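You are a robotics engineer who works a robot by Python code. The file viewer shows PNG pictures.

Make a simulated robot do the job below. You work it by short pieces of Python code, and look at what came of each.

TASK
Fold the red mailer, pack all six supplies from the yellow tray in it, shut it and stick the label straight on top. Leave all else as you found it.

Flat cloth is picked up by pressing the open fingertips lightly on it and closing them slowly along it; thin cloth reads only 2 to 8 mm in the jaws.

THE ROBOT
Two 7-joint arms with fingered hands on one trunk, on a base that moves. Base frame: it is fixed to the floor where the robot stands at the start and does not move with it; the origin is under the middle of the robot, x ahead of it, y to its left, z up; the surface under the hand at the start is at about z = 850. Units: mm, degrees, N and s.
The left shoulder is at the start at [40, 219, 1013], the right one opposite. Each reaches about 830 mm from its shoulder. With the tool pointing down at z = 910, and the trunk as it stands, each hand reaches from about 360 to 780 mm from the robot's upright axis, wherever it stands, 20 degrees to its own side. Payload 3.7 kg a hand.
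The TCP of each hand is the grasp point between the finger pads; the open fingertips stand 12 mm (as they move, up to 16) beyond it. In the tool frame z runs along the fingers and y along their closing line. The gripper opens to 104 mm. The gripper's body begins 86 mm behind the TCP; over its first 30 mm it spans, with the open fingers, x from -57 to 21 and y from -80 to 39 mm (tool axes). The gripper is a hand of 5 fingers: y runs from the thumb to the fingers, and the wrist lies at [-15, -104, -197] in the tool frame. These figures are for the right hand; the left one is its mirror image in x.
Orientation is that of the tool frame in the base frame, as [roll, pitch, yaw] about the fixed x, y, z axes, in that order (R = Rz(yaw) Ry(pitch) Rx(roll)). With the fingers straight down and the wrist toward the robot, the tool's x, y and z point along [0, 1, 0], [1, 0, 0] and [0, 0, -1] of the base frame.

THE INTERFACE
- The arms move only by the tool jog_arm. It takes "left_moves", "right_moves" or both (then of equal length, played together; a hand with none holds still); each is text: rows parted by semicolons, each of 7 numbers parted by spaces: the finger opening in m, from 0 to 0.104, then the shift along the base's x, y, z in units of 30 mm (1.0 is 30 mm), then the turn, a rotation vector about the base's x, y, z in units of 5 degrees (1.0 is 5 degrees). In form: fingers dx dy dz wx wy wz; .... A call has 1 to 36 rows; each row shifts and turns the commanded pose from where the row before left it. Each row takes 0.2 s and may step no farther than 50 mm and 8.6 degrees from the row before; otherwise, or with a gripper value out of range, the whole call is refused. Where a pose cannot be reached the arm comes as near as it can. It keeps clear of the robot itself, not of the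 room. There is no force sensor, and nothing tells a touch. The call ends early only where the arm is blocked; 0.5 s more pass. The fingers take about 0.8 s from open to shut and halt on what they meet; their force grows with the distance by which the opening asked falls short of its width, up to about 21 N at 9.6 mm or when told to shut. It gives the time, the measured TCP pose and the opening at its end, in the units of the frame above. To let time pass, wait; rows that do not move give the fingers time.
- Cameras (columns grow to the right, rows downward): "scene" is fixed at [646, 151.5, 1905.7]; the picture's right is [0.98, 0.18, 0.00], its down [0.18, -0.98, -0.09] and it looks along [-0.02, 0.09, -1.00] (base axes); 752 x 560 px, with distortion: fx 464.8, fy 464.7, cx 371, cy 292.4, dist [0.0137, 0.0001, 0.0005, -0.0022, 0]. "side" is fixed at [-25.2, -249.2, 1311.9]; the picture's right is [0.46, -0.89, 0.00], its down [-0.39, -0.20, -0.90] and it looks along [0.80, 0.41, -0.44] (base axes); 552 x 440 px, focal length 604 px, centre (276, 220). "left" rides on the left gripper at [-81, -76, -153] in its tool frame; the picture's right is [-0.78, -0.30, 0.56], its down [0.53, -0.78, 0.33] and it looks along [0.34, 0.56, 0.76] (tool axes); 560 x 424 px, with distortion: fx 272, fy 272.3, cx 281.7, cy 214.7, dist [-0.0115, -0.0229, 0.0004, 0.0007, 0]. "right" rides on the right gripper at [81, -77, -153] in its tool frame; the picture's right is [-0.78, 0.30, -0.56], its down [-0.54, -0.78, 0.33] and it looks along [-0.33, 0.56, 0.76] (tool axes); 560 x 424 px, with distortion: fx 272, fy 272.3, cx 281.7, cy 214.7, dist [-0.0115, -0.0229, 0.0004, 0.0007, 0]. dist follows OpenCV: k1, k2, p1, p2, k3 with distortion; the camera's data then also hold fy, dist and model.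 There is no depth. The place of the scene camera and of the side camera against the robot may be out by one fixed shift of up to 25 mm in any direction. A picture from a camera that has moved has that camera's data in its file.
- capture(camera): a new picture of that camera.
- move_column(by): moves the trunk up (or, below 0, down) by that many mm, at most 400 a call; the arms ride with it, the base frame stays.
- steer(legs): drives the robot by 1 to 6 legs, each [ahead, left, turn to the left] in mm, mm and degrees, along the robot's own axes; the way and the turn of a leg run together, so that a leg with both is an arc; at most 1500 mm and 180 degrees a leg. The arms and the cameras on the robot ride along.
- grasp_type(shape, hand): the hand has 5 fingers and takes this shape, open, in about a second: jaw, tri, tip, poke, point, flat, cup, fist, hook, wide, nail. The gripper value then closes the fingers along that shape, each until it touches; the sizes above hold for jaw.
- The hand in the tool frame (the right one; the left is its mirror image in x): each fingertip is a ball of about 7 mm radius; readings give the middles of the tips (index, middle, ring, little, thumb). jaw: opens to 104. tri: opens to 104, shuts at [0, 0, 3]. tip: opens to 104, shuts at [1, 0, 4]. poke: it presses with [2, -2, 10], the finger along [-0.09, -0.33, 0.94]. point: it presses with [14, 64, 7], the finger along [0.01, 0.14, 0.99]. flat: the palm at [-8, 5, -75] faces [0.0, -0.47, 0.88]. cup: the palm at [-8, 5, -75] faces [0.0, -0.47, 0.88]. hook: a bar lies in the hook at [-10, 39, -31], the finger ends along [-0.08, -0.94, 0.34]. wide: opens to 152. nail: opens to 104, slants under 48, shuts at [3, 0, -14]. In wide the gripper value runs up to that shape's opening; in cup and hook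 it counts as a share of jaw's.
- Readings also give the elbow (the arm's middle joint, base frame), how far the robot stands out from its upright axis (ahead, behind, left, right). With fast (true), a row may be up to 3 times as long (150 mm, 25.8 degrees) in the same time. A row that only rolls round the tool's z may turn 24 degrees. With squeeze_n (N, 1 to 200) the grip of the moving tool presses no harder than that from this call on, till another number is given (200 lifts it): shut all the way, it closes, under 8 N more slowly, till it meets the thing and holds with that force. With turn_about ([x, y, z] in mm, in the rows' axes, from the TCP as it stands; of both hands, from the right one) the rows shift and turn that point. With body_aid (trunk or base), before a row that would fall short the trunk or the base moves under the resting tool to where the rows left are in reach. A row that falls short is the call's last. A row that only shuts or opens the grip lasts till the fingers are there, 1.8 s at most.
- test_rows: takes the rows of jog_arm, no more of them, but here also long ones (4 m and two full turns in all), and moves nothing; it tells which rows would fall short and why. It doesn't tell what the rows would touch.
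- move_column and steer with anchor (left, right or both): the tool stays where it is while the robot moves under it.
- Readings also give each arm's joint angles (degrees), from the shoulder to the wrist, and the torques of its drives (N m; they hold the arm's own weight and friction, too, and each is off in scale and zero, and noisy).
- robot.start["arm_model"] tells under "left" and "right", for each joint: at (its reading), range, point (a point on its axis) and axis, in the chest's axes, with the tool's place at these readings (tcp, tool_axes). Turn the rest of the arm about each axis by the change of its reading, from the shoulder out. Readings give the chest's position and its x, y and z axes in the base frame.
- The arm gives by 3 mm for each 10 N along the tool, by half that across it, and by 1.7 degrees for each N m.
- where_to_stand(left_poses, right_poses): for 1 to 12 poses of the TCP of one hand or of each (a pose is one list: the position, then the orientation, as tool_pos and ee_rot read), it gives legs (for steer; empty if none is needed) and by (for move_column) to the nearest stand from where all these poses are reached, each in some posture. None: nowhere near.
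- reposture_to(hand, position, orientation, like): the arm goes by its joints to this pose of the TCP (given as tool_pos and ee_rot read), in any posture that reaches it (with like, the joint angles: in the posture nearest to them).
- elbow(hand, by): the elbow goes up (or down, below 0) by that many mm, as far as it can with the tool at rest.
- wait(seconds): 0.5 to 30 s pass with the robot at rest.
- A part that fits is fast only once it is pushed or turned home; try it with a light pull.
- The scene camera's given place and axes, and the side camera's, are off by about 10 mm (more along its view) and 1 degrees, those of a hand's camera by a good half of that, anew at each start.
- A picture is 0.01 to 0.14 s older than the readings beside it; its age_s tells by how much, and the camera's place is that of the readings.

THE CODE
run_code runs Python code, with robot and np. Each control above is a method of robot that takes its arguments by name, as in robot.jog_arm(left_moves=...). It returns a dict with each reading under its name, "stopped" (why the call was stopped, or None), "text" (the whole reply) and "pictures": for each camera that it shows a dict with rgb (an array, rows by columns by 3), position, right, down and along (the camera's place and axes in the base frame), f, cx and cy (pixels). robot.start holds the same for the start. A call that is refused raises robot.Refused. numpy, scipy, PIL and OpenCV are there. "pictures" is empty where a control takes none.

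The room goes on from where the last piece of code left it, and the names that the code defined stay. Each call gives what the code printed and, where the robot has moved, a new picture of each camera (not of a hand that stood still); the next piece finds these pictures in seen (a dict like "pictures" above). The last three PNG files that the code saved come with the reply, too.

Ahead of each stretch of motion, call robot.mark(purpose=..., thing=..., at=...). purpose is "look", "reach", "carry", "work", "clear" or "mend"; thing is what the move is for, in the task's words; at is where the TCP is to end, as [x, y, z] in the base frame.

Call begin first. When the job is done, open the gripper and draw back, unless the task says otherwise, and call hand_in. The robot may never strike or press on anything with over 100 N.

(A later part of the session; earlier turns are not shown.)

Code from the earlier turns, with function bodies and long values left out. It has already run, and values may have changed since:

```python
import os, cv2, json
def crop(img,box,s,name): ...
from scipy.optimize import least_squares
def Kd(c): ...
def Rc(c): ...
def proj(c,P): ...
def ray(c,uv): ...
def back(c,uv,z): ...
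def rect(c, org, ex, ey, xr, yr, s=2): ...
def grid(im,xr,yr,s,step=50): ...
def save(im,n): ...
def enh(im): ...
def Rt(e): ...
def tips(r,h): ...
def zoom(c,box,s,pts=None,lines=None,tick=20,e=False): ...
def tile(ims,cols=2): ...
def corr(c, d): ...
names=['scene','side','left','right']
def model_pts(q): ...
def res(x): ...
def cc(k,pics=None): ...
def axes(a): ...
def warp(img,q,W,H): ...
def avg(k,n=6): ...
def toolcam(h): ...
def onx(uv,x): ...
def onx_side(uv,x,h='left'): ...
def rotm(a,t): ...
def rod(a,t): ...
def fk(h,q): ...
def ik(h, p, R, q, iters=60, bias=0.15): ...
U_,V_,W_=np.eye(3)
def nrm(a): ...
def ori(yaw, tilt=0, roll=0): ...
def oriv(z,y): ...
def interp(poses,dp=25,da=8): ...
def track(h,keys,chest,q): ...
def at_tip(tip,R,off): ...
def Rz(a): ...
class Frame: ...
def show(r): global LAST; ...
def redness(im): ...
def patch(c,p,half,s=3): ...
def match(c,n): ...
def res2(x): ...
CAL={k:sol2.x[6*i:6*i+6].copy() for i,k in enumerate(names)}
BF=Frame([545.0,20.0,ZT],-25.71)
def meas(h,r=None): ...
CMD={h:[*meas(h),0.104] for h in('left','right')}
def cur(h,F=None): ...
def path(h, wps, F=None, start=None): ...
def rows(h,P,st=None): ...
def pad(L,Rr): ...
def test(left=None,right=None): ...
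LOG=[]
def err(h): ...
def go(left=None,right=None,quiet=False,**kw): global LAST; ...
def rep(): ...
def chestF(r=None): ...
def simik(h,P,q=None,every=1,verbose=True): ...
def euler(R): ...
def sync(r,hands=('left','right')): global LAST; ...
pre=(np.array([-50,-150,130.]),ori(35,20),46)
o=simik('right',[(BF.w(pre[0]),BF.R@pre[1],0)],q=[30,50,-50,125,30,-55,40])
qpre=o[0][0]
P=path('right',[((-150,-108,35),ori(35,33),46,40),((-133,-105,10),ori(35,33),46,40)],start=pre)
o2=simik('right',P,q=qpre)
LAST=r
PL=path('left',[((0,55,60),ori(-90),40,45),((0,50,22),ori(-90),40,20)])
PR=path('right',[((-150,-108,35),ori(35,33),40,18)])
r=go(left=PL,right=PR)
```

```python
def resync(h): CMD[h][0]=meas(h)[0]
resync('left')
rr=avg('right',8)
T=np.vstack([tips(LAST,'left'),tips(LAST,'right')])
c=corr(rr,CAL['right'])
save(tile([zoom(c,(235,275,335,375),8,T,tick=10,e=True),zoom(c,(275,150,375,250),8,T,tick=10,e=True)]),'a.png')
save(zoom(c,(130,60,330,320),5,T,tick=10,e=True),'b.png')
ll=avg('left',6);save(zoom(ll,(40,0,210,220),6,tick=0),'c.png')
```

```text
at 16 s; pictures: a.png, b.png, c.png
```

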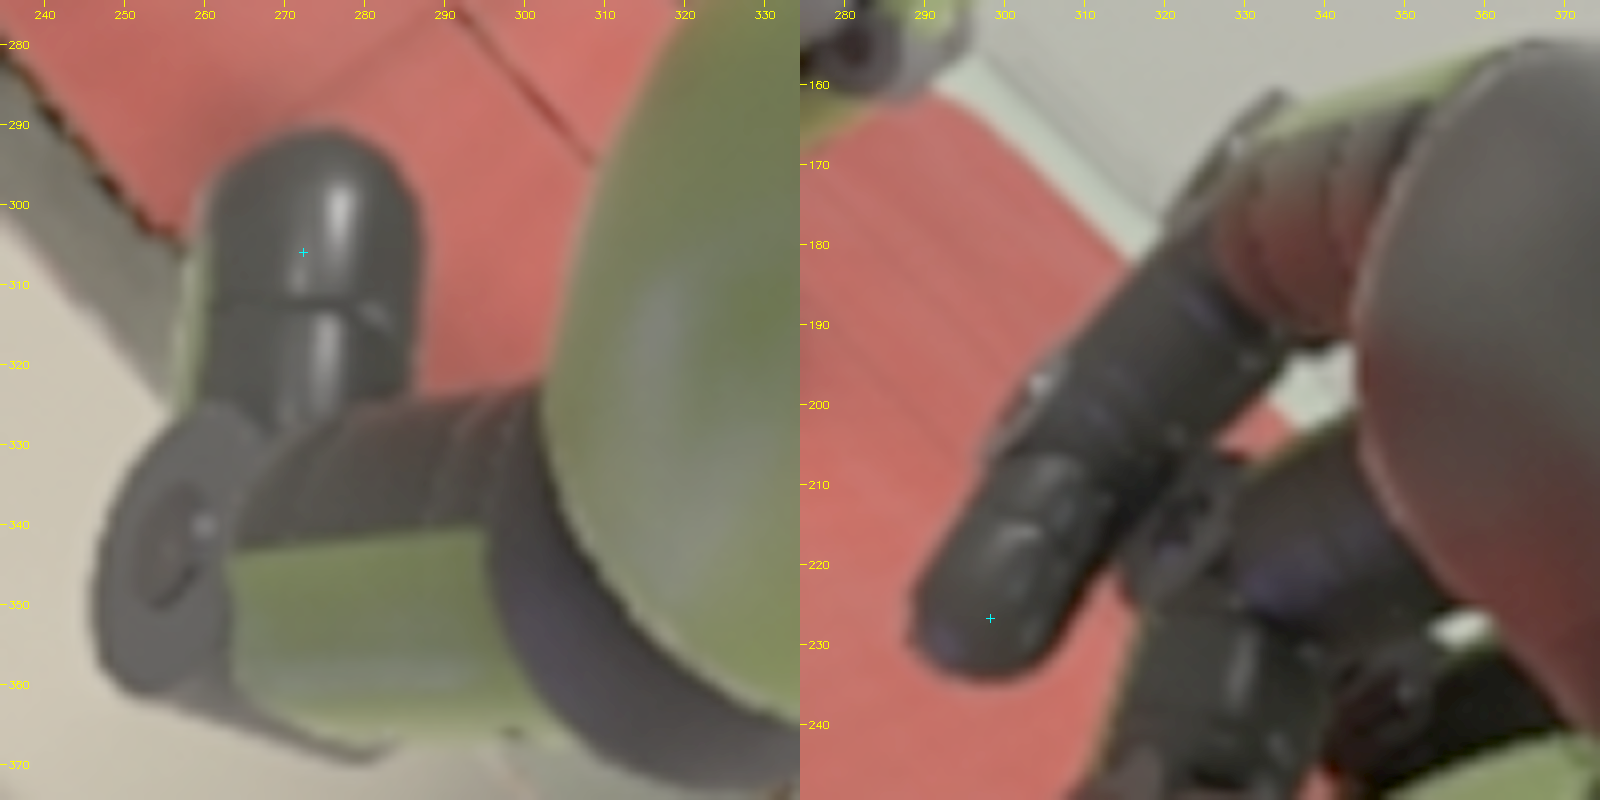

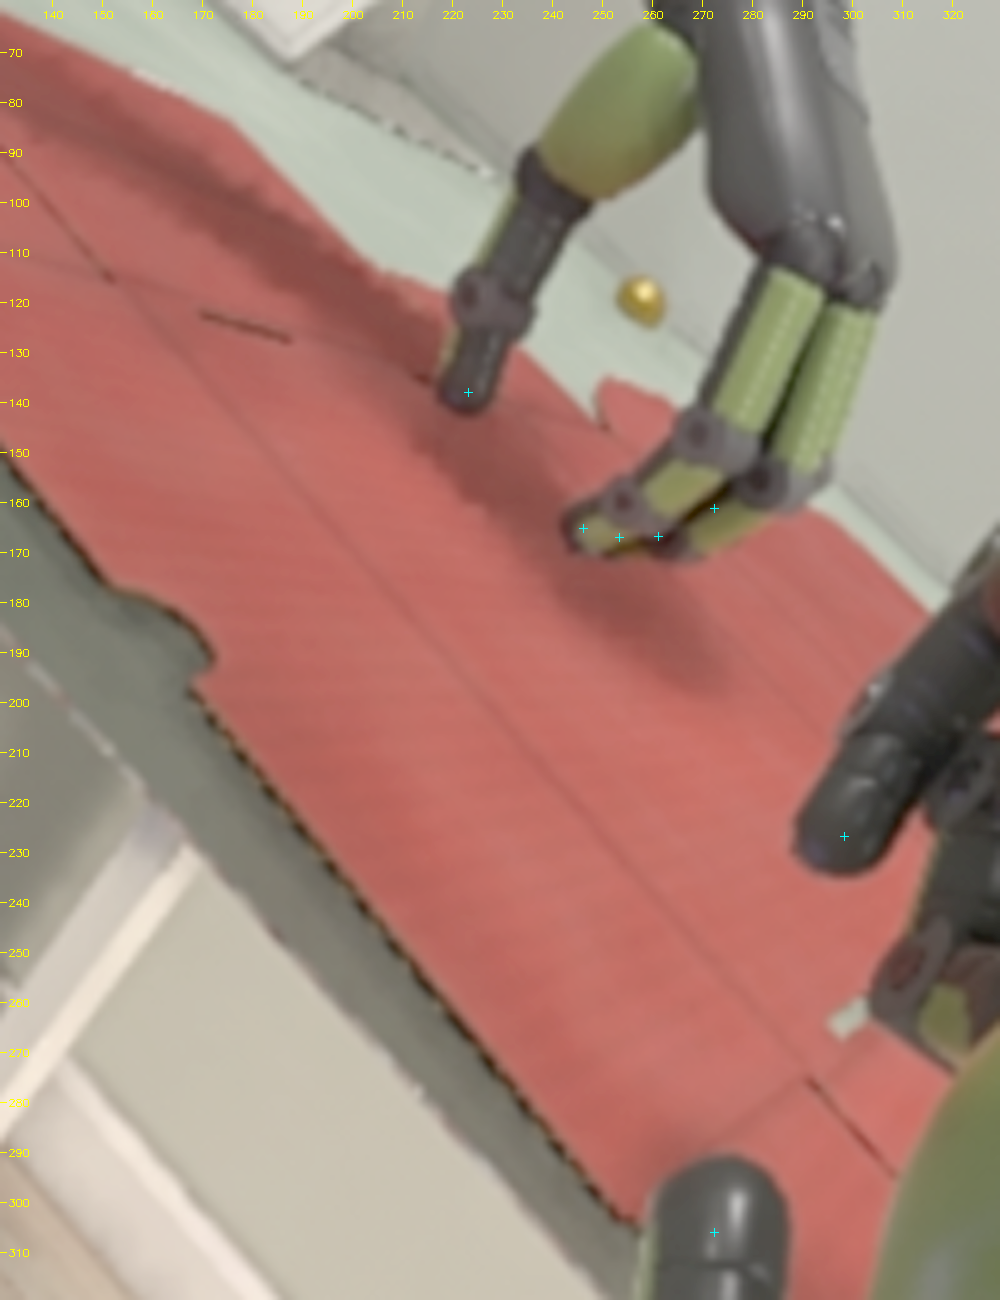

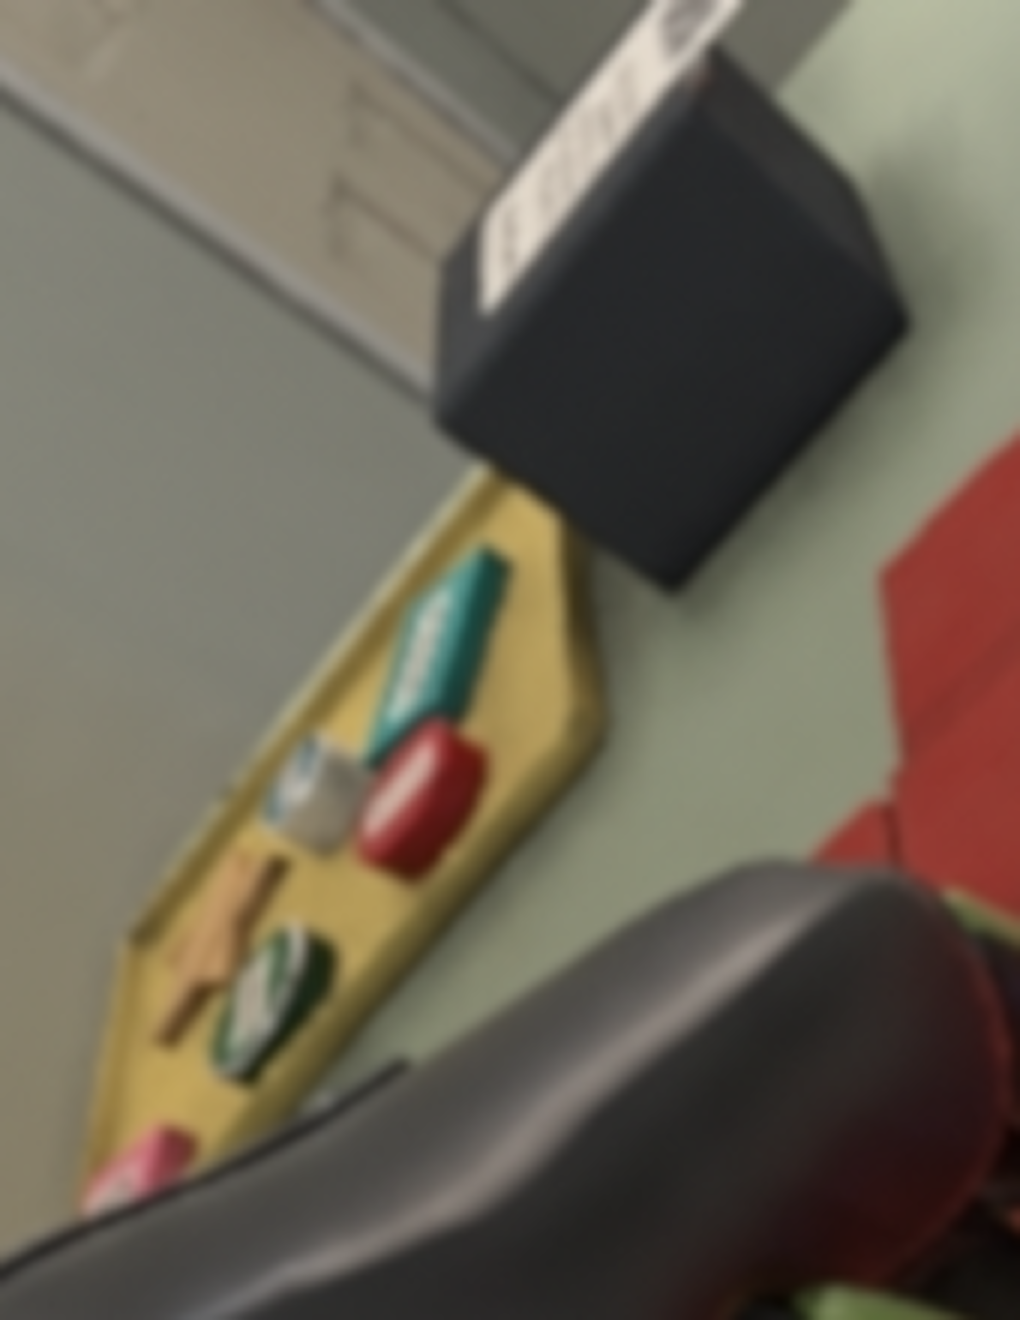

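```python
for n,uv,x in [('idx DIP',(304,198),10.5),('idx PIP',(328,169),15),('th IP',(256.5,343),10),('th MCP',(312,348),8),('mid PIP',(322,213),-1),('mid DIP',(342,236),-1)]:
    print(n,onx(uv,x))
def hit_tool(c,uv,x,h,r=None):
    p,R=meas(h,r);o=R.T@(c['position']-p);D=R.T@ray(c,uv)[0];return o+D*(x-o[0])/D[0]
for n,uv,x in [('idx DIP',(254.5,159.5),-14),('idx PIP',(269,146),-17),('idx MCP',(290,108),-18),('mid PIP',(282,155.5),1),('mid MCP',(303,116),1),('th IP',(223.5,118.5),-9),('th MCP',(240,94),-3),('th base',(265,68),-3),('palm',(272,98),-20),('back',(300,70),0),('ring',(282,22),15)]:
    print('L',n,hit_tool(c,uv,x,'left'))
save(zoom(c,(205,0,325,180),7,T,tick=10,e=True),'a.png')
```

```text
idx DIP [ 10.5   38.41 -26.42]
idx PIP [ 15.    45.2  -50.91]
th IP [ 10.   -50.16 -27.82]
th MCP [  8.   -49.94 -64.  ]
mid PIP [ -1.    31.24 -33.41]
mid DIP [ -1.     6.62 -56.14]
L idx DIP [-14.    34.34 -11.29]
L idx PIP [-17.    39.54 -35.83]
L idx MCP [-18.    31.19 -82.46]
L mid PIP [  1.    52.12 -35.29]
L mid MCP [  1.    40.85 -85.05]
L th IP [ -9.   -36.93 -17.86]
L th MCP [ -3.   -42.06 -53.49]
L th base [ -3.   -34.52 -96.11]
L palm [-20.     7.19 -77.26]
L back [   0.      2.43 -119.92]
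L ring [  15.    -65.63 -149.35]
at 16 s; pictures: a.png
```

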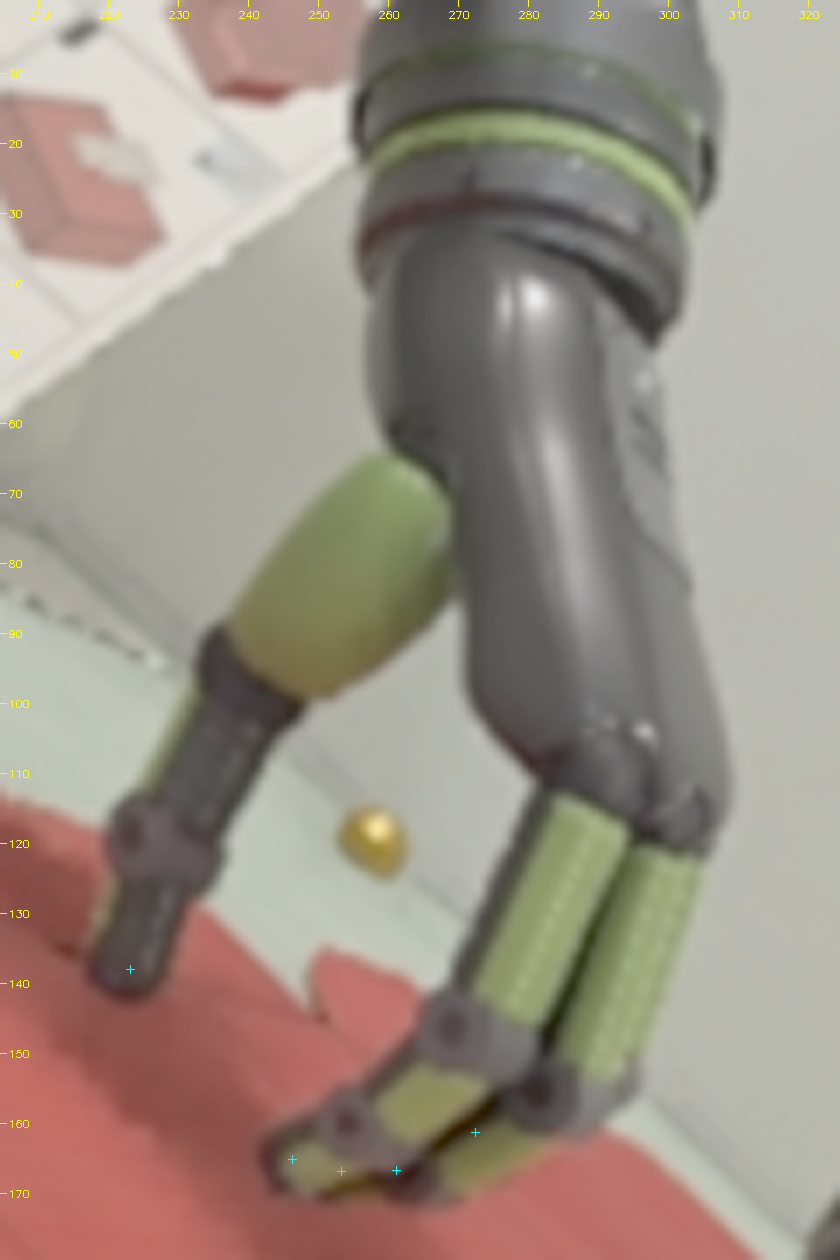

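```python
TH40=np.array([1.0,-28.2,-15.0]); IX40=np.array([1.0,26.0,-14.3])
R1=ori(35,33)
print(BF.l(tips(LAST,'right')[[0,4]]))
PL=path('left',[((0,50,14),None,None,8),((0,50,9.5),None,None,2.5)])
PR=path('right',[(at_tip([-162,-105,-11],R1,TH40),R1,40,16),(at_tip([-140,-103,-11],R1,TH40),R1,40,11)])
robot.mark(purpose='reach',thing='red mailer, front wall',at=PR[-1][0].round().tolist())
r=go(left=PL,right=PR)
print(BF.l(tips(LAST,'left')),r['left_fingertips'],BF.l(tips(LAST,'right')[[0,4]]))
```

```text
[[-138.77  -99.75   61.15]
 [-176.27 -125.78   32.11]]
t 17.4
left tcp [ 2.4 50.6 15.7] err [2.4 0.6 6.2] [-0.1  0.2  0.3] g 40.8 q [ 43.  26. -50.  90.  75. -75. -47.]
right tcp [-113.7  -85.    -8.3] err [-0.3  0.5 -0.1] [ 0.1 -0.2  0. ] g 40.4 q [-12.  46. -41. 127. -25. -24.  52.]
[[-3.9  23.9  12.17]
 [13.7  23.29 11.81]
 [29.82 22.09 15.05]
 [45.37 21.09 27.8 ]
 [ 1.81 78.13 12.45]] [[-6.4, 26.7, 3.6], [11.2, 27.4, 3.9], [27.3, 28.7, 0.6], [42.8, 29.8, -12.2], [-0.4, -27.5, 3.2]] [[-102.9   -76.27   17.85]
 [-140.41 -102.3   -11.19]]
at 17 s; pictures: scene, right, left, side
```

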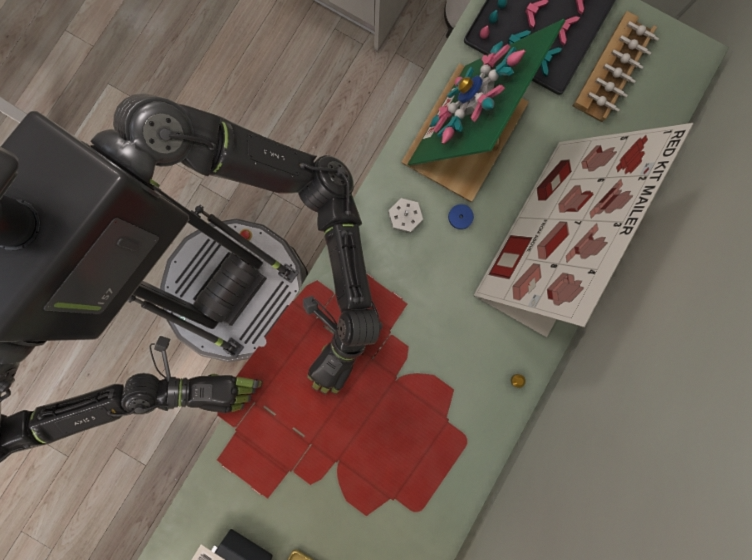

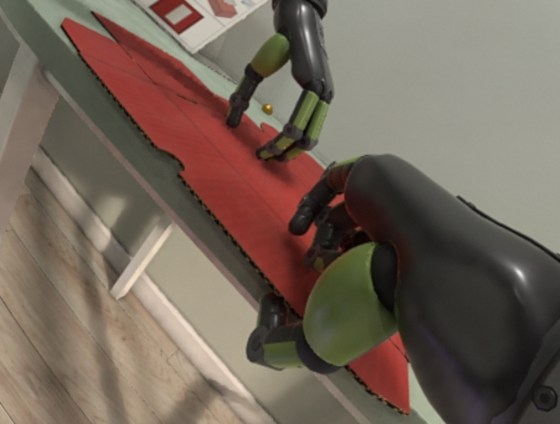

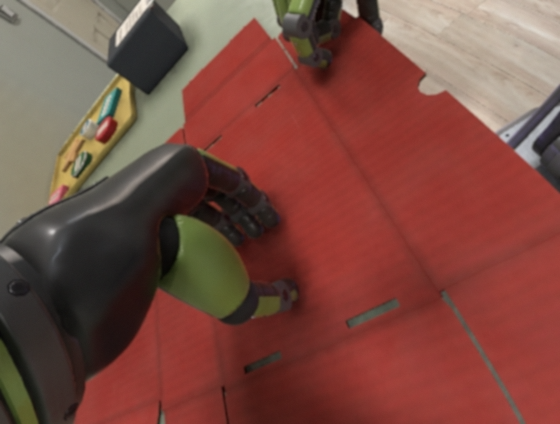

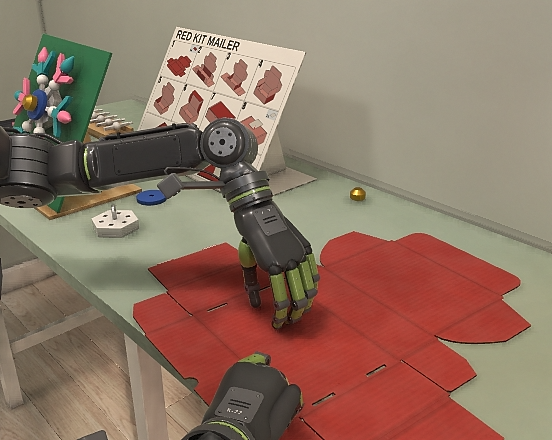

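```python
def jac(h,r):
    c,Rch=chestF(r); p,R,pts,ax=fk(h,r[h+'_joint angles'])
    Jv=BF.R.T@Rch@np.cross(ax,(p-pts)/1000).T; Jw=BF.R.T@Rch@ax.T
    return Jv,Jw
def force(h,r0,r1):
    d=np.array(r1[h+'_joint torques'])-np.array(r0[h+'_joint torques'])
    Jv,Jw=jac(h,r1); F,*_=np.linalg.lstsq(Jv.T,d,rcond=None); return F,d,d-Jv.T@F
for r in LOG: print(r['left_joint torques'],r['left_joint angles'],r['chest position'])
print(force('left',LOG[0],LOG[1]))
c=cc('right');T=np.vstack([tips(LAST,'left'),tips(LAST,'right')])
L=[BF.w([[-148,-116,z],[-148,116,z]]) for z in (0,4)]
save(zoom(c,(130,60,330,350),4,T,lines=L,tick=10,e=True),'a.png')
```

```text
[12.2, 1.96, 5.21, 4.36, 0.42, 0.52, 0.13] [43.9, 26.2, -49.3, 91.0, 75.0, -76.4, -45.4] [137.8, 213.4, 1221.1]
[8.12, 3.04, 2.13, 1.67, -0.29, -0.13, -0.08] [43.3, 26.0, -49.5, 89.6, 74.8, -75.4, -46.9] [136.8, 215.2, 1220.2]
(array([  0.69,  -0.5 , -10.89]), array([-4.08,  1.08, -3.08, -2.69, -0.71, -0.65, -0.21]), array([ 0.18, -0.07, -0.12, -0.26,  0.24, -0.15, -0.09]))
at 17 s; pictures: a.png
```

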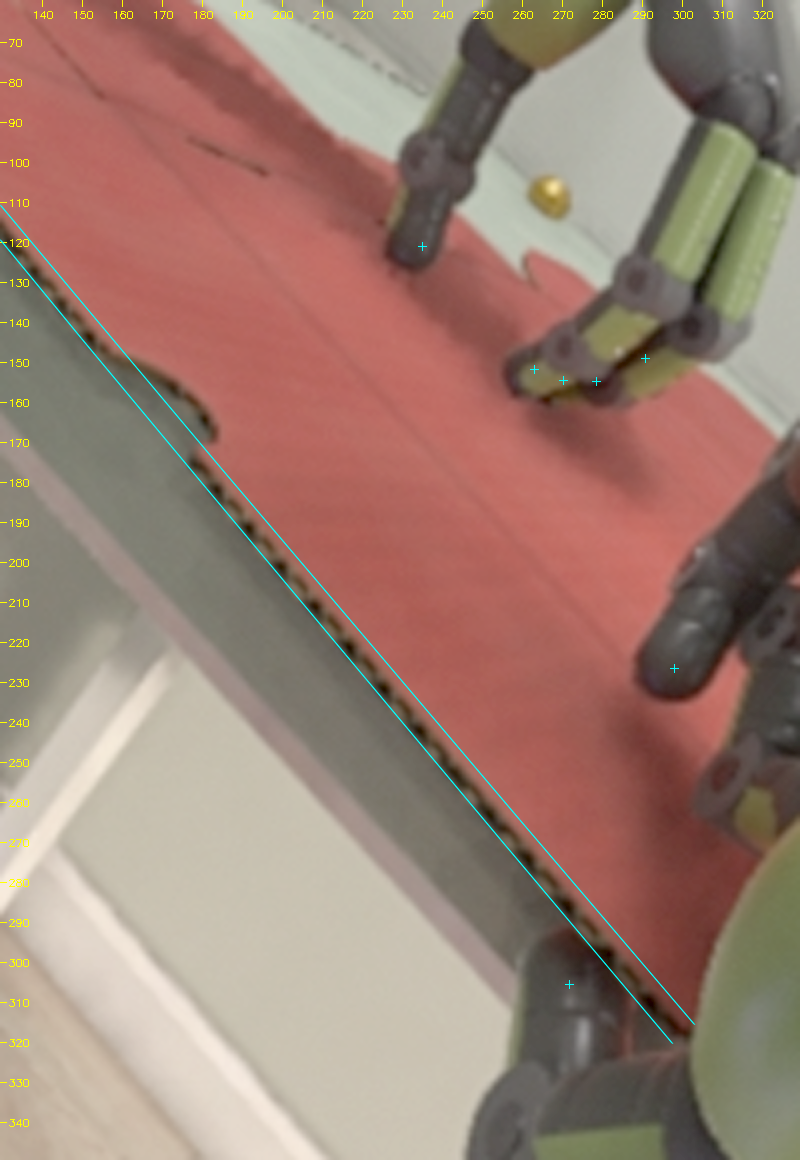

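```python
def fw(th,rho=60,off=9):
    t=np.radians(th); return np.array([-77.5-rho*np.cos(t)-off*np.sin(t), 2+rho*np.sin(t)-off*np.cos(t)])
wps=[]
for th_ in list(range(10,111,10))+[115,118]:
    u,w=fw(th_); R=ori(35,33-13*max(0,th_-40)/78)
    wps.append((at_tip([u,-100,w],R,TH40),R,40,30))
for th_ in (105,90,75):
    u,w=fw(th_); wps.append((at_tip([u,-100,w],R,TH40),R,40,30))
PR=path('right',wps)
t=test(right=PR)
if 'every row is in reach' in t:
    robot.mark(purpose='work',thing='red mailer, front wall',at=PR[-1][0].round().tolist())
    r=go(right=PR)
    print(BF.l(tips(LAST,'right')[[0,4]]))
```

```text
16 rows: every row is in reach
right fingertips at the last pose, as now bent (base frame): [[461.0, -18.0, 925.0], [423.0, -34.0, 945.0], [420.0, -51.0, 952.0], [419.0, -62.0, 958.0], [410.0, -26.0, 907.0]]
t 21.2
left tcp [ 1.8 51.4 15.7] err [1.8 1.4 6.2] [-0.1 -0.2  0.2] g 38.7 q [ 43.  26. -50.  90.  74. -75. -47.]
right tcp [-75.2 -82.8  52.2] err [ 0.  -0.2 -1. ] [ 0.1 -0.1  0.1] g 41.0 q [ 18.  50. -53. 135.  10. -51.  42.]
[[ -59.91  -70.85   74.53]
 [-102.14  -98.95   55.97]]
at 21 s; pictures: scene, right, side
```

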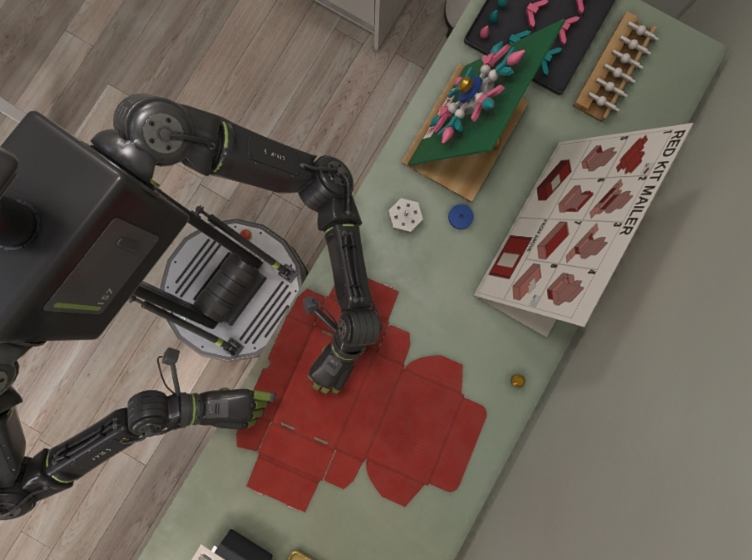

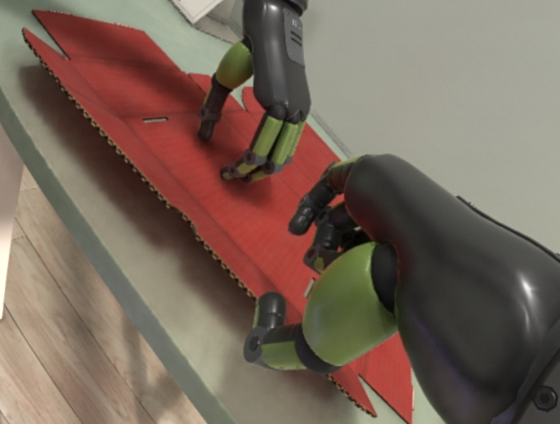

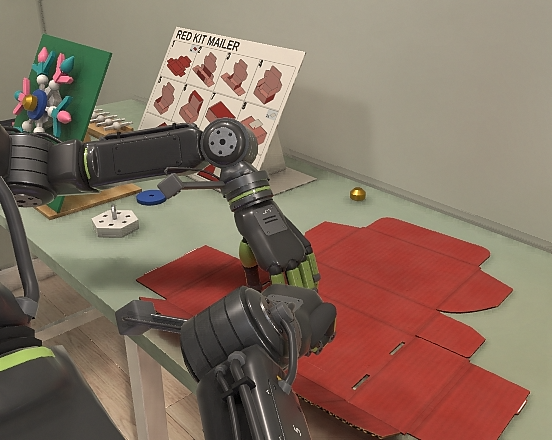

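```python
ZT=850.0; BF=Frame([545.0,20.0,ZT],-25.71)
HU,HV=77.2,118.8; WH=70.5; LIDL=150.0
def mirror(P): return [(a,-b) for a,b in P]
ear=[(81.3,115.7),(81.3,185),(84,187.6),(130.2,187.6),(142,164),(144.7,115.7)]
dust=[(151.8,107.4),(156,120),(165,133),(185,153),(213.5,169.2),(269.2,169.2),(289.5,107.4)]
tuck=[(297.6,102.3),(344,102.3),(354,100),(360.5,93),(362.8,83),(362.8,-83),(360.5,-93),(354,-100),(344,-102.3),(297.6,-102.3)]
# name:(parent, polygon(flat uv), hinge point, hinge axis (positive = fold toward inside/up))
PAN={'base':(None,[(-HU,-HV),(HU,-HV),(HU,HV),(-HU,HV)],None,None),
'fw':('base',[(-HU,115.7),(-147.7,115.7),(-147.7,10),(-144,9.5),(-139.5,6),(-138,0),(-139.5,-6),(-144,-9.5),(-147.7,-10),(-147.7,-115.7),(-HU,-115.7)],(-HU,0),(0,1)),
'bw':('base',[(HU,115.7),(147.7,115.7),(147.7,-115.7),(HU,-115.7)],(HU,0),(0,-1)),
'lid':('bw',[(147.7,107.4),(297.6,107.4),(297.6,-107.4),(147.7,-107.4)],(147.7,0),(0,-1)),
'tuck':('lid',tuck,(297.6,0),(0,-1))}
for s,sg in(('L',1),('R',-1)):
    m=(lambda P:P) if sg>0 else mirror
    PAN['eF'+s]=('fw',m([(-a,b) for a,b in ear]),(0,sg*115.7),(sg,0))
    PAN['eB'+s]=('bw',m(ear),(0,sg*115.7),(sg,0))
    PAN['d'+s]=('lid',m(dust),(0,sg*107.4),(sg,0))
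    PAN['o'+s]=('base',m([(-77.6,HV),(-77.6,189.7),(77.6,189.7),(77.6,HV)]),(0,sg*HV),(sg,0))
    PAN['s'+s]=('o'+s,m([(-73.3,189.7),(-73.3,197.2),(73.3,197.2),(73.3,189.7)]),(0,sg*189.7),(sg,0))
    PAN['i'+s]=('s'+s,m([(-73.3,197.2),(-71,265.6),(71,265.6),(73.3,197.2)]),(0,sg*197.2),(sg,0))
BOX={k:0. for k in PAN if k!='base'}; BOX.update(x=0.,y=0.,yaw=0.,z=0.,rx=0.,ry=0.)
def boxT(B):
    R=BF.R@Rz(B['yaw'])@rod(V_,np.radians(B['ry']))@rod(U_,np.radians(B['rx'])); T={'base':(R,BF.w([B['x'],B['y'],1.0+B['z']]))}
    for k,(par,poly,hp,ha) in PAN.items():
        if par is None: continue
        Rp,tp=T[par]; Ri=rod(np.array([*ha,0.]),np.radians(B[k])); h=np.array([*hp,0.])
        T[k]=(Rp@Ri,tp+Rp@(h-Ri@h))
    return T
def ppt(B,k,u,v,n=0,T=None):
    R,t=(boxT(B) if T is None else T)[k]; return R@np.array([u,v,n],float)+t
def polys(B):
    T=boxT(B); return {k:np.c_[np.array(PAN[k][1],float),np.zeros(len(PAN[k][1]))]@T[k][0].T+T[k][1] for k in PAN}
def outl(B):
    L=[np.vstack([p,p[:1]]) for p in polys(B).values()]
    T=boxT(B)
    for su in(1,-1):
        for sv in(1,-1):
            L.append(np.array([ppt(B,'base',su*a,sv*b,0,T) for a,b in[(24.5,109.7),(57,109.7),(57,114.8),(24.5,114.8),(24.5,109.7)]]))
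    return L
def boxF(B=None):
    B=BOX if B is None else B
    return Frame(BF.w([B['x'],B['y'],0]),BF.a+B['yaw'])
# automatic silhouette fit: model edge samples against red / table-green transitions
SAM=[]
for k,(par,poly,_,_) in PAN.items():
    P=np.array(poly,float)
    for a,b in zip(P,np.roll(P,-1,0)):
        n=int(np.linalg.norm(b-a)//7)
        for i in range(n): SAM.append((k,a+(b-a)*(i+.5)/n,(b-a)/np.linalg.norm(b-a)))
SK={k:np.array([i for i,s in enumerate(SAM) if s[0]==k]) for k in PAN}
SP=np.array([[*s[1],0] for s in SAM]);SD=np.array([[*s[2],0] for s in SAM])
def samples(B):
    T=boxT(B);P=np.zeros_like(SP);D=P.copy()
    for k,i in SK.items():
        if len(i): P[i]=SP[i]@T[k][0].T+T[k][1];D[i]=SD[i]@T[k][0].T
    return P,D
def silmask(c,B,s=2):
    H,W=c['rgb'].shape[:2]; m=np.zeros((H*s,W*s),np.uint8)
    for p in polys(B).values():
        q=np.vstack([p,p[:1]]);q=np.concatenate([np.linspace(q[i],q[i+1],10) for i in range(len(q)-1)]);uv=proj(c,q);uv=uv[np.isfinite(uv).all(1)]
        if len(uv)>2: cv2.fillPoly(m,[np.round((uv+.5)*s-.5).astype(np.int32)],255)
    return m
from scipy.ndimage import map_coordinates as mapc
def edges(c,B,rng):
    P,D=samples(B);uv=proj(c,P);t=proj(c,P+D)-uv;t/=np.linalg.norm(t,axis=1,keepdims=True);n=np.c_[t[:,1],-t[:,0]]
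    H,W=c['rgb'].shape[:2];ok=np.isfinite(n).all(1)&(uv[:,0]>3)&(uv[:,0]<W-4)&(uv[:,1]>3)&(uv[:,1]<H-4)
    m=silmask(c,B);f=c['rgb'].astype(np.float32);rd=(f[...,0]-f[...,1])/(f.sum(-1)+30);lum=f.mean(-1)
    out=[];ss=np.arange(-rng-3,rng+3.01,.5)
    for i in np.where(ok)[0]:
        g=lambda d:mapc(m,(((uv[i]+n[i]*d)+.5)*2-.5)[::-1,None],order=0)[0]>0
        a,b=g(2.5),g(-2.5)
        if a==b: continue
        nn=n[i] if b else -n[i]
        q=(uv[i]+ss[:,None]*nn)[:,::-1].T
        pr=mapc(rd,q,order=1,mode='nearest');lu=mapc(lum,q,order=1,mode='nearest')
        best=None
        for j in range(6,len(ss)-6):
            if pr[j-5]>0.17 and pr[j+5]<0.07 and lu[j+5]>85:
                dg=mapc(f[...,0]-f[...,1],q[:,j-5:j+6],order=1,mode='nearest');mid=(dg[0]+dg[-1])/2
                if dg[5]>=mid>dg[6]:
                    s0=ss[j]+.5*(dg[5]-mid)/(dg[5]-dg[6])
                    if best is None or abs(s0)<abs(best):best=s0
        if best is not None: out.append((i,uv[i]+best*nn,nn))
    return out
def fitbox(B,free,cams,pts=(),rngs=(10,5,3),pw=1.0,prior=0.002):
    B=dict(B);x00=np.array([B[k] for k in free])
    for rng in rngs:
        E=[(c,edges(c,B,rng)) for c in cams] if rng else []
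        E=[(c,np.array([e[0] for e in ee]),np.array([e[1] for e in ee]),np.array([e[2] for e in ee])) for c,ee in E if ee]
        def f(x):
            b=dict(B);b.update(zip(free,x));r=[(x-x00)*prior]
            if E:
                P,_=samples(b)
                for c,i,q,nn in E: r.append(np.nan_to_num(((proj(c,P[i])-q)*nn).sum(1)))
            T=boxT(b)
            for c,k,u,v,q in pts: r.append(pw*np.nan_to_num(proj(c,ppt(b,k,u,v,0,T))-q,nan=300))
            return np.concatenate(r)
        s=least_squares(f,[B[k] for k in free],loss='soft_l1' if rng!=rngs[-1] or not rng else 'cauchy',f_scale=1.0);B.update(zip(free,s.x))
    sd_=np.sqrt(np.diag(np.linalg.pinv(s.jac.T@s.jac)))
    print({k:(round(float(B[k]),1),round(float(e),1)) for k,e in zip(free,sd_)},'n',[len(e[1]) for e in E],'med',np.median(np.abs(s.fun[len(free):])).round(2))
    return B
def view(B,items,name='a.png',cols=2,pts=None,e=True):
    ims=[]
    for c,box,s in items:
        if box is None: box=(0,0,c['rgb'].shape[1],c['rgb'].shape[0])
        ims.append(zoom(c,box,s,pts=pts,lines=None if B is None else outl(B),e=e))
    save(tile(ims,cols),name)
def cams_now():
    return {k:corr(robot.capture(camera=k)['pictures'][k],CAL[k]) for k in names}
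C=cams_now()
BOX.update(x=14,y=0,yaw=15,fw=40)
BOX=fitbox(BOX,['x','y','yaw','fw'],[],pts=[(C['scene'],'iR',71,-265.6,(306,511)),(C['scene'],'iR',-71,-265.6,(247,486)),(C['scene'],'dL',269.2,169.2,(461,366)),(C['right'],'eFR',-130.2,-187.6,(375,416)),(C['right'],'eFL',-130.2,187.6,(25,27))],rngs=(0,))
BOX=fitbox(BOX,['x','y','yaw','fw','eFL','eFR','oL','oR','bw'],list(C.values()))
view(BOX,[(C['scene'],(220,250,500,530),2.8),(C['right'],None,1.5),(C['side'],(100,180,552,440),1.8),(C['left'],None,1.5)])
```

```text
{'x': (29.7, 0.7), 'y': (2.7, 0.6), 'yaw': (12.2, 0.2), 'fw': (32.4, 0.8)} n [] med 0.36
{'x': (27.9, 0.2), 'y': (2.8, 0.2), 'yaw': (12.6, 0.1), 'fw': (32.7, 0.5), 'eFL': (1.0, 0.4), 'eFR': (0.8, 0.4), 'oL': (0.5, 0.1), 'oR': (-0.5, 0.2), 'bw': (-0.2, 0.1)} n [238, 172, 74, 110] med 0.39
at 21 s; pictures: a.png
```

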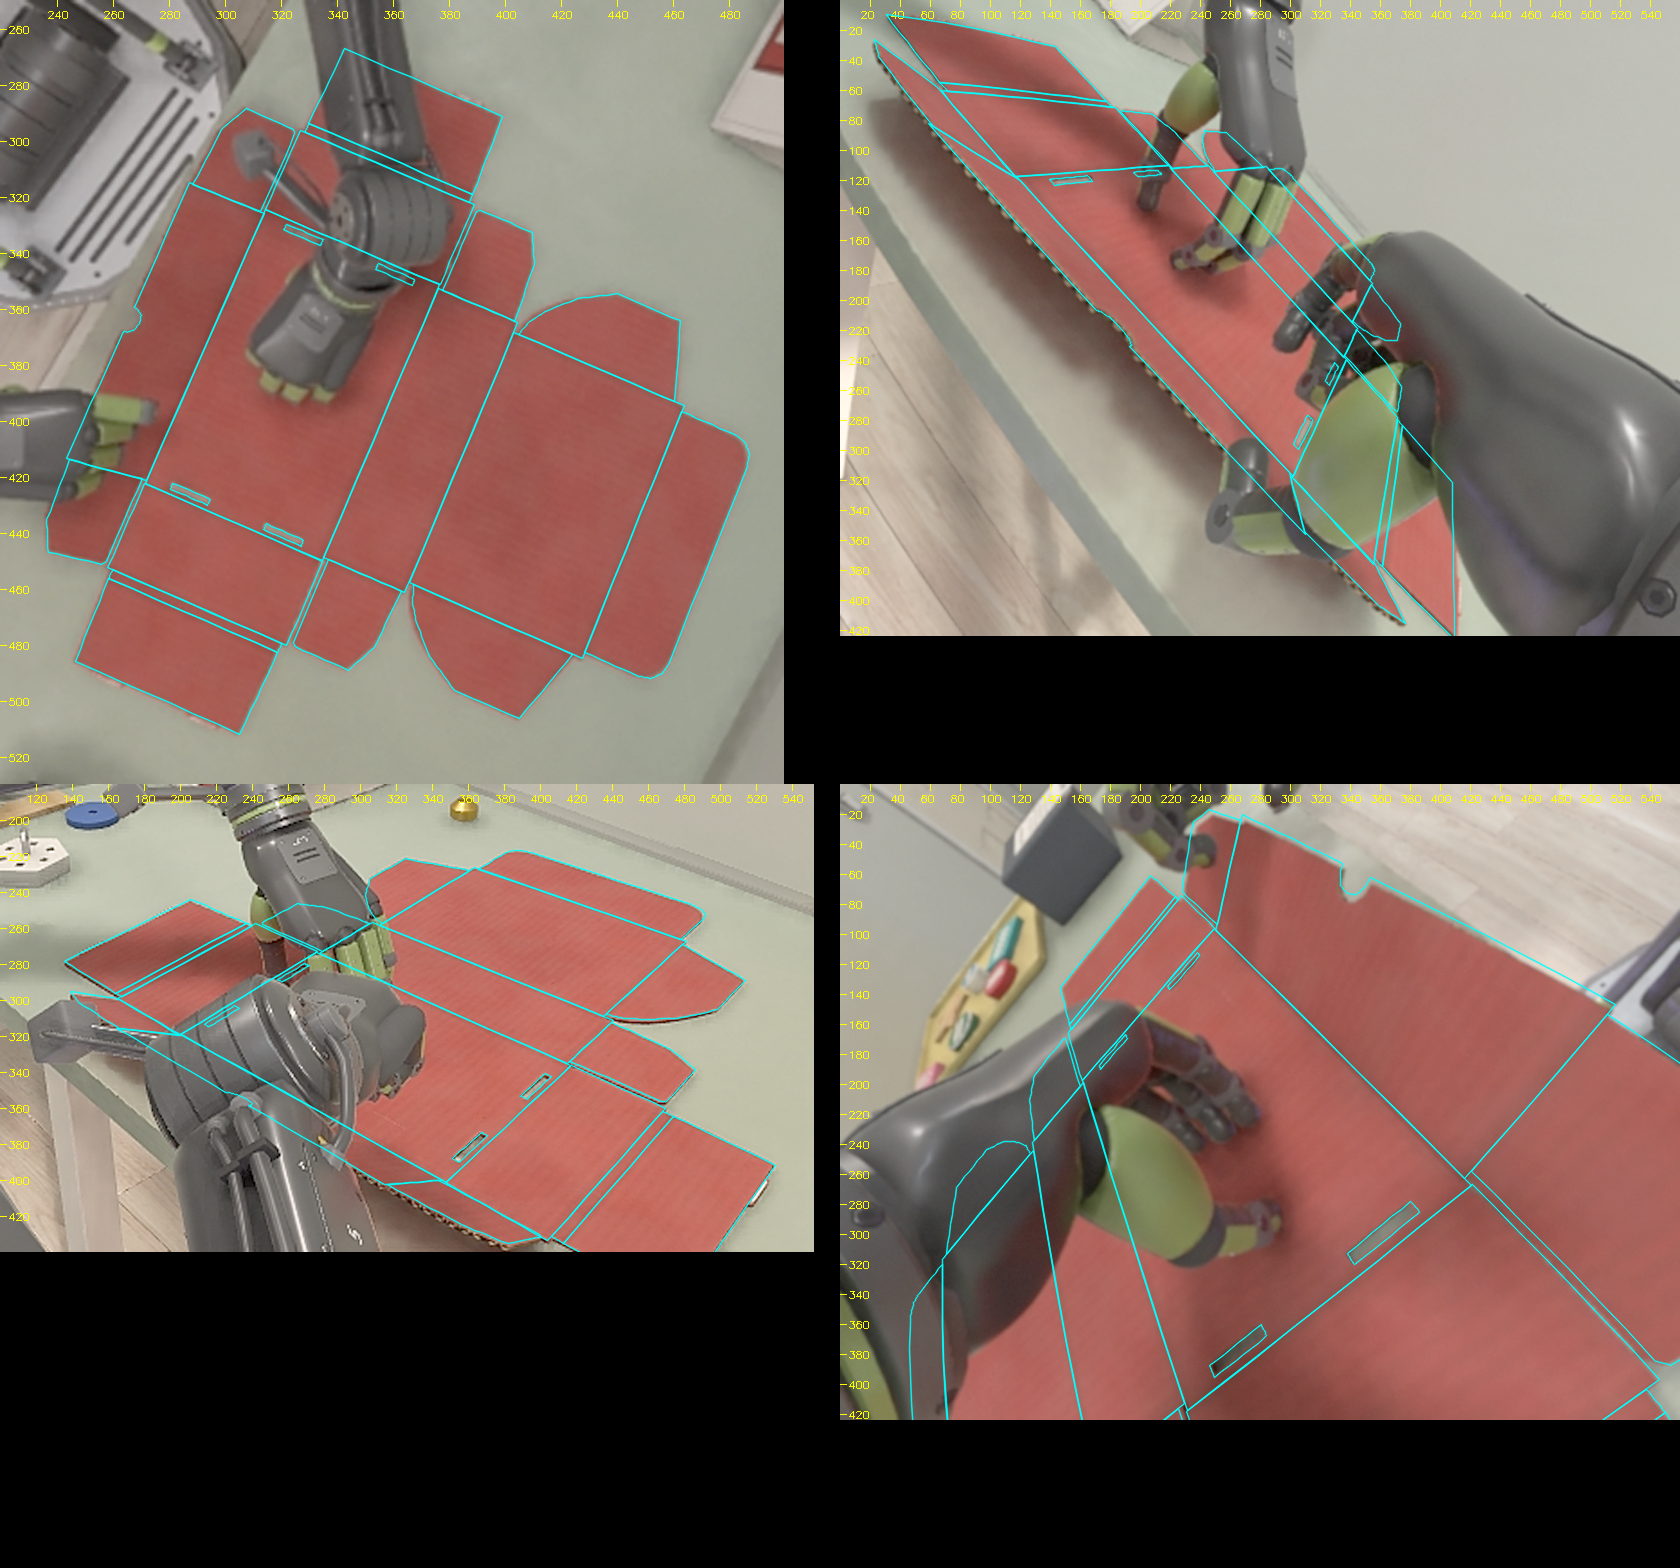

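```python
for r in LOG: print(r['clock'],r['left_joint torques'],BF.l(r['left_tool_pos']),r['left_joint angles'],r['chest position'],r['left_fingertips'][1],r['left_fingertips'][4])
print(force('left',LOG[0],LOG[2]))
print(LOG[2]['text'])
```

```text
15.6 [12.2, 1.96, 5.21, 4.36, 0.42, 0.52, 0.13] [-1.5  49.44 23.9 ] [43.9, 26.2, -49.3, 91.0, 75.0, -76.4, -45.4] [137.8, 213.4, 1221.1] [11.2, 27.4, 3.9] [0.4, -27.1, 3.2]
17.4 [8.12, 3.04, 2.13, 1.67, -0.29, -0.13, -0.08] [ 2.37 50.64 15.2 ] [43.3, 26.0, -49.5, 89.6, 74.8, -75.4, -46.9] [136.8, 215.2, 1220.2] [11.2, 27.4, 3.9] [-0.4, -27.5, 3.2]
21.2 [8.73, 2.7, 1.82, 2.5, -0.1, 0.02, 0.08] [ 1.8  51.36 15.2 ] [43.1, 26.0, -49.5, 89.6, 74.5, -75.2, -47.2] [137.9, 215.1, 1222.2] [10.8, 26.2, 3.2] [2.3, -24.6, 2.4]
(array([-0.45, -0.75, -9.09]), array([-3.47,  0.74, -3.39, -1.86, -0.52, -0.5 , -0.05]), array([ 0.45,  0.08, -0.63, -0.02,  0.07,  0.04,  0.01]))
clock: 21.2
left_tool_pos: [568.9, 65.5, 865.2]
left_ee_rot: [179.9, -0.2, -25.5]
left_grip_width: 38.7
left_shape: jaw
left_fingertips: [[-5.9, 25.6, 4.0], [10.8, 26.2, 3.2], [27.3, 28.7, 0.6], [42.8, 29.8, -12.2], [2.3, -24.6, 2.4]]
left_joint angles: [43.1, 26.0, -49.5, 89.6, 74.5, -75.2, -47.2]
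left_joint torques: [8.73, 2.7, 1.82, 2.5, -0.1, 0.02, 0.08]
left_elbow: [509.8, 421.3, 1019.8]
right_tool_pos: [441.3, -22.0, 901.7]
right_ee_rot: [159.9, 0.0, 99.4]
right_grip_width: 41.0
right_shape: nail
right_fingertips: [[1.0, 25.9, -14.3], [-9.4, -4.0, -47.4], [-24.8, -6.7, -54.9], [-35.8, -7.1, -61.6], [2.3, -28.1, -14.3]]
right_joint angles: [17.9, 50.2, -52.9, 135.3, 9.7, -51.4, 41.5]
right_joint torques: [5.58, 5.23, 2.22, 5.59, -0.61, 0.62, 0.01]
right_elbow: [48.9, -243.2, 1020.6]
right joints allow a turn about the tool's z of: [100.0, -290.0]
trunk travel left (down, up): [-459.0, 12.0]
robot x, y, heading: [141.4, 213.7, -25.0]
stands out: [520.0, 299.0, 423.0, 527.0]
chest position: [137.9, 215.1, 1222.2]
chest axes: [[0.9038, -0.4279, -0.0011], [0.4279, 0.9038, 0.0005], [0.0008, -0.0009, 1.0]]
at 21 s; pictures: none, as the robot has not moved
```

```python
BOX.update(eFL=0,eFR=0,oL=0,oR=0,bw=0)
X=boxF()
print(cur('left',X)[0],X.l(tips(LAST,'right')[4]))
pl=cur('left',X)[0]
PL=path('left',[(pl+[0,0,17],None,50,20),((20,42,26),ori(-90),104,5,3)],X)
Rr=cur('right',X)[1]
PR=path('right',[(at_tip([-156,-71,38],Rr,TH40),Rr,40,12),(at_tip([-148,-71,24],Rr,TH40),Rr,40,12)],X)
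robot.mark(purpose='mend',thing='red mailer, floor panel',at=X.w([20,42,13]).round().tolist())
r0=go(left=PL,right=PR)
PL=path('left',[((20,42,14),None,None,7),((20,42,6),None,None,4)],X)
r=go(left=PL)
print(force('left',r0,r)[0],X.l(tips(LAST,'left')),r['left_fingertips'])
```

```text
[-16.9   52.17   9.  ] [-149.16  -70.83   55.47]
t 23.4
left tcp [37.6 50.2 24.7] err [-0.7  2.  -1.3] [0.2 0.  0.2] g 101.6 q [ 45.  24. -48.  87.  69. -72. -36.]
right tcp [-75.4 -82.2  19.4] err [-0.9 -0.6 -0.1] [ 0.1 -0.1  0.1] g 40.7 q [ 15.  49. -55. 131.   5. -46.  43.]
t 24.7
left tcp [39.2 49.6 13.7] err [0.9 1.4 7.7] [-1.  -0.7 -0. ] g 98.6 q [ 44.  24. -48.  85.  69. -70. -39.]
right tcp [-75.3 -81.3  19.1] err [-0.8  0.2 -0.4] [ 0.1 -0.1  0.1] g 40.7 q [ 15.  49. -55. 131.   5. -46.  43.]
[  1.05  -1.32 -11.01] [[ 15.11 -16.04  11.58]
 [ 31.41 -14.44  12.3 ]
 [ 49.38 -16.79  15.3 ]
 [ 62.73 -11.37  32.51]
 [ 21.96 103.09  12.06]] [[-6.1, 59.2, 3.2], [10.2, 57.6, 2.6], [28.2, 60.0, -0.2], [41.7, 54.9, -17.4], [0.7, -59.9, 0.5]]
at 25 s; pictures: scene, right, left, side
```

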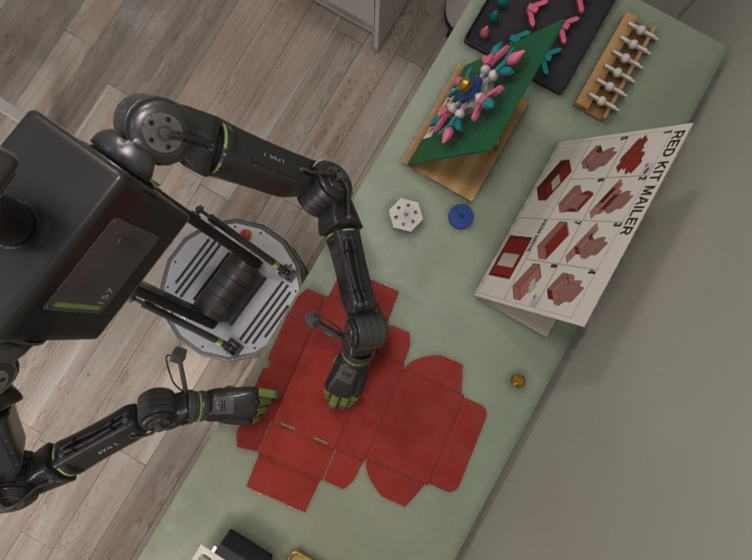

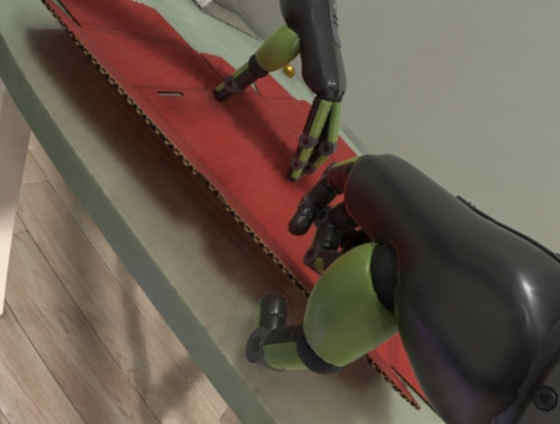

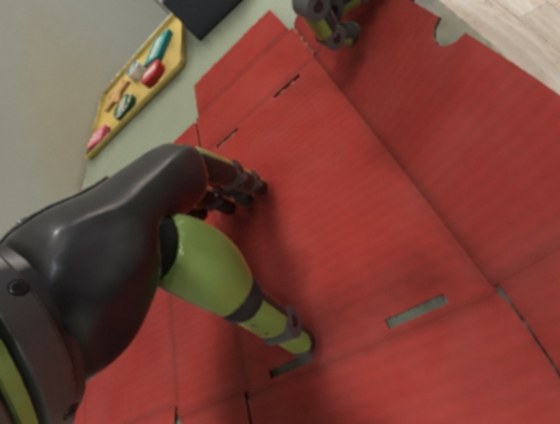

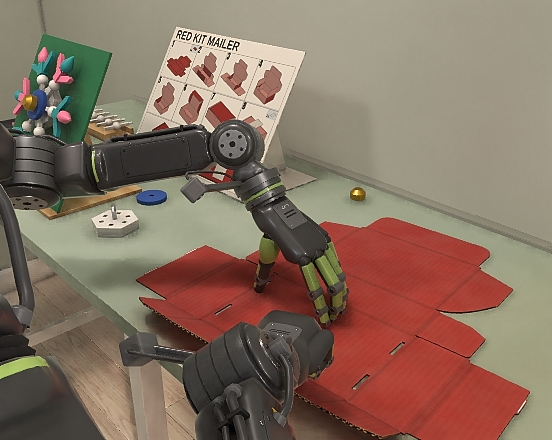

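```python
PL=path('left',[((20,42,-1),None,None,3.5)],X)
robot.mark(purpose='work',thing='red mailer, hold the floor panel',at=X.w([20,42,13]).round().tolist())
r=go(left=PL)
print(force('left',r0,r),X.l(tips(LAST,'left')),r['left_fingertips'])
C=cams_now()
b=fitbox(BOX,['x','y','yaw','fw','z'],list(C.values()))
T=np.vstack([tips(LAST,'left'),tips(LAST,'right')])
view(None,[(C['right'],(190,50,350,210),6),(C['side'],(230,220,380,350),6)],pts=np.vstack([T,T[:5]*[1,1,0]+[0,0,852]]))
```

```text
t 25.6
left tcp [39.2 48.5 11.2] err [ 1.   0.4 12.2] [-1.8 -1.1  0.1] g 98.1 q [ 43.  24. -48.  85.  69. -69. -39.]
right tcp [-76.1 -80.9  19.4] err [-1.6  0.6 -0.1] [ 0.  -0.2  0.1] g 40.7 q [ 15.  49. -55. 131.   5. -46.  43.]
(array([  2.3 ,  -3.57, -21.18]), array([-7.99,  0.71, -6.7 , -5.12, -1.45, -1.48, -0.1 ]), array([ 0.79, -0.18, -0.8 , -0.39, -0.06, -0.6 ,  0.09])) [[ 15.05 -17.14   9.99]
 [ 32.05 -15.53   9.95]
 [ 49.3  -17.78  13.84]
 [ 64.48 -13.94  31.8 ]
 [ 21.71 101.99   8.62]] [[-6.1, 59.2, 3.2], [10.9, 57.6, 3.4], [28.2, 60.0, -0.2], [43.6, 56.8, -18.1], [0.7, -59.9, 0.5]]
{'x': (27.3, 0.2), 'y': (2.9, 0.2), 'yaw': (12.6, 0.0), 'fw': (32.4, 0.5), 'z': (-0.5, 0.2)} n [237, 173, 57, 66] med 0.29
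at 26 s; pictures: scene, side, a.png
```

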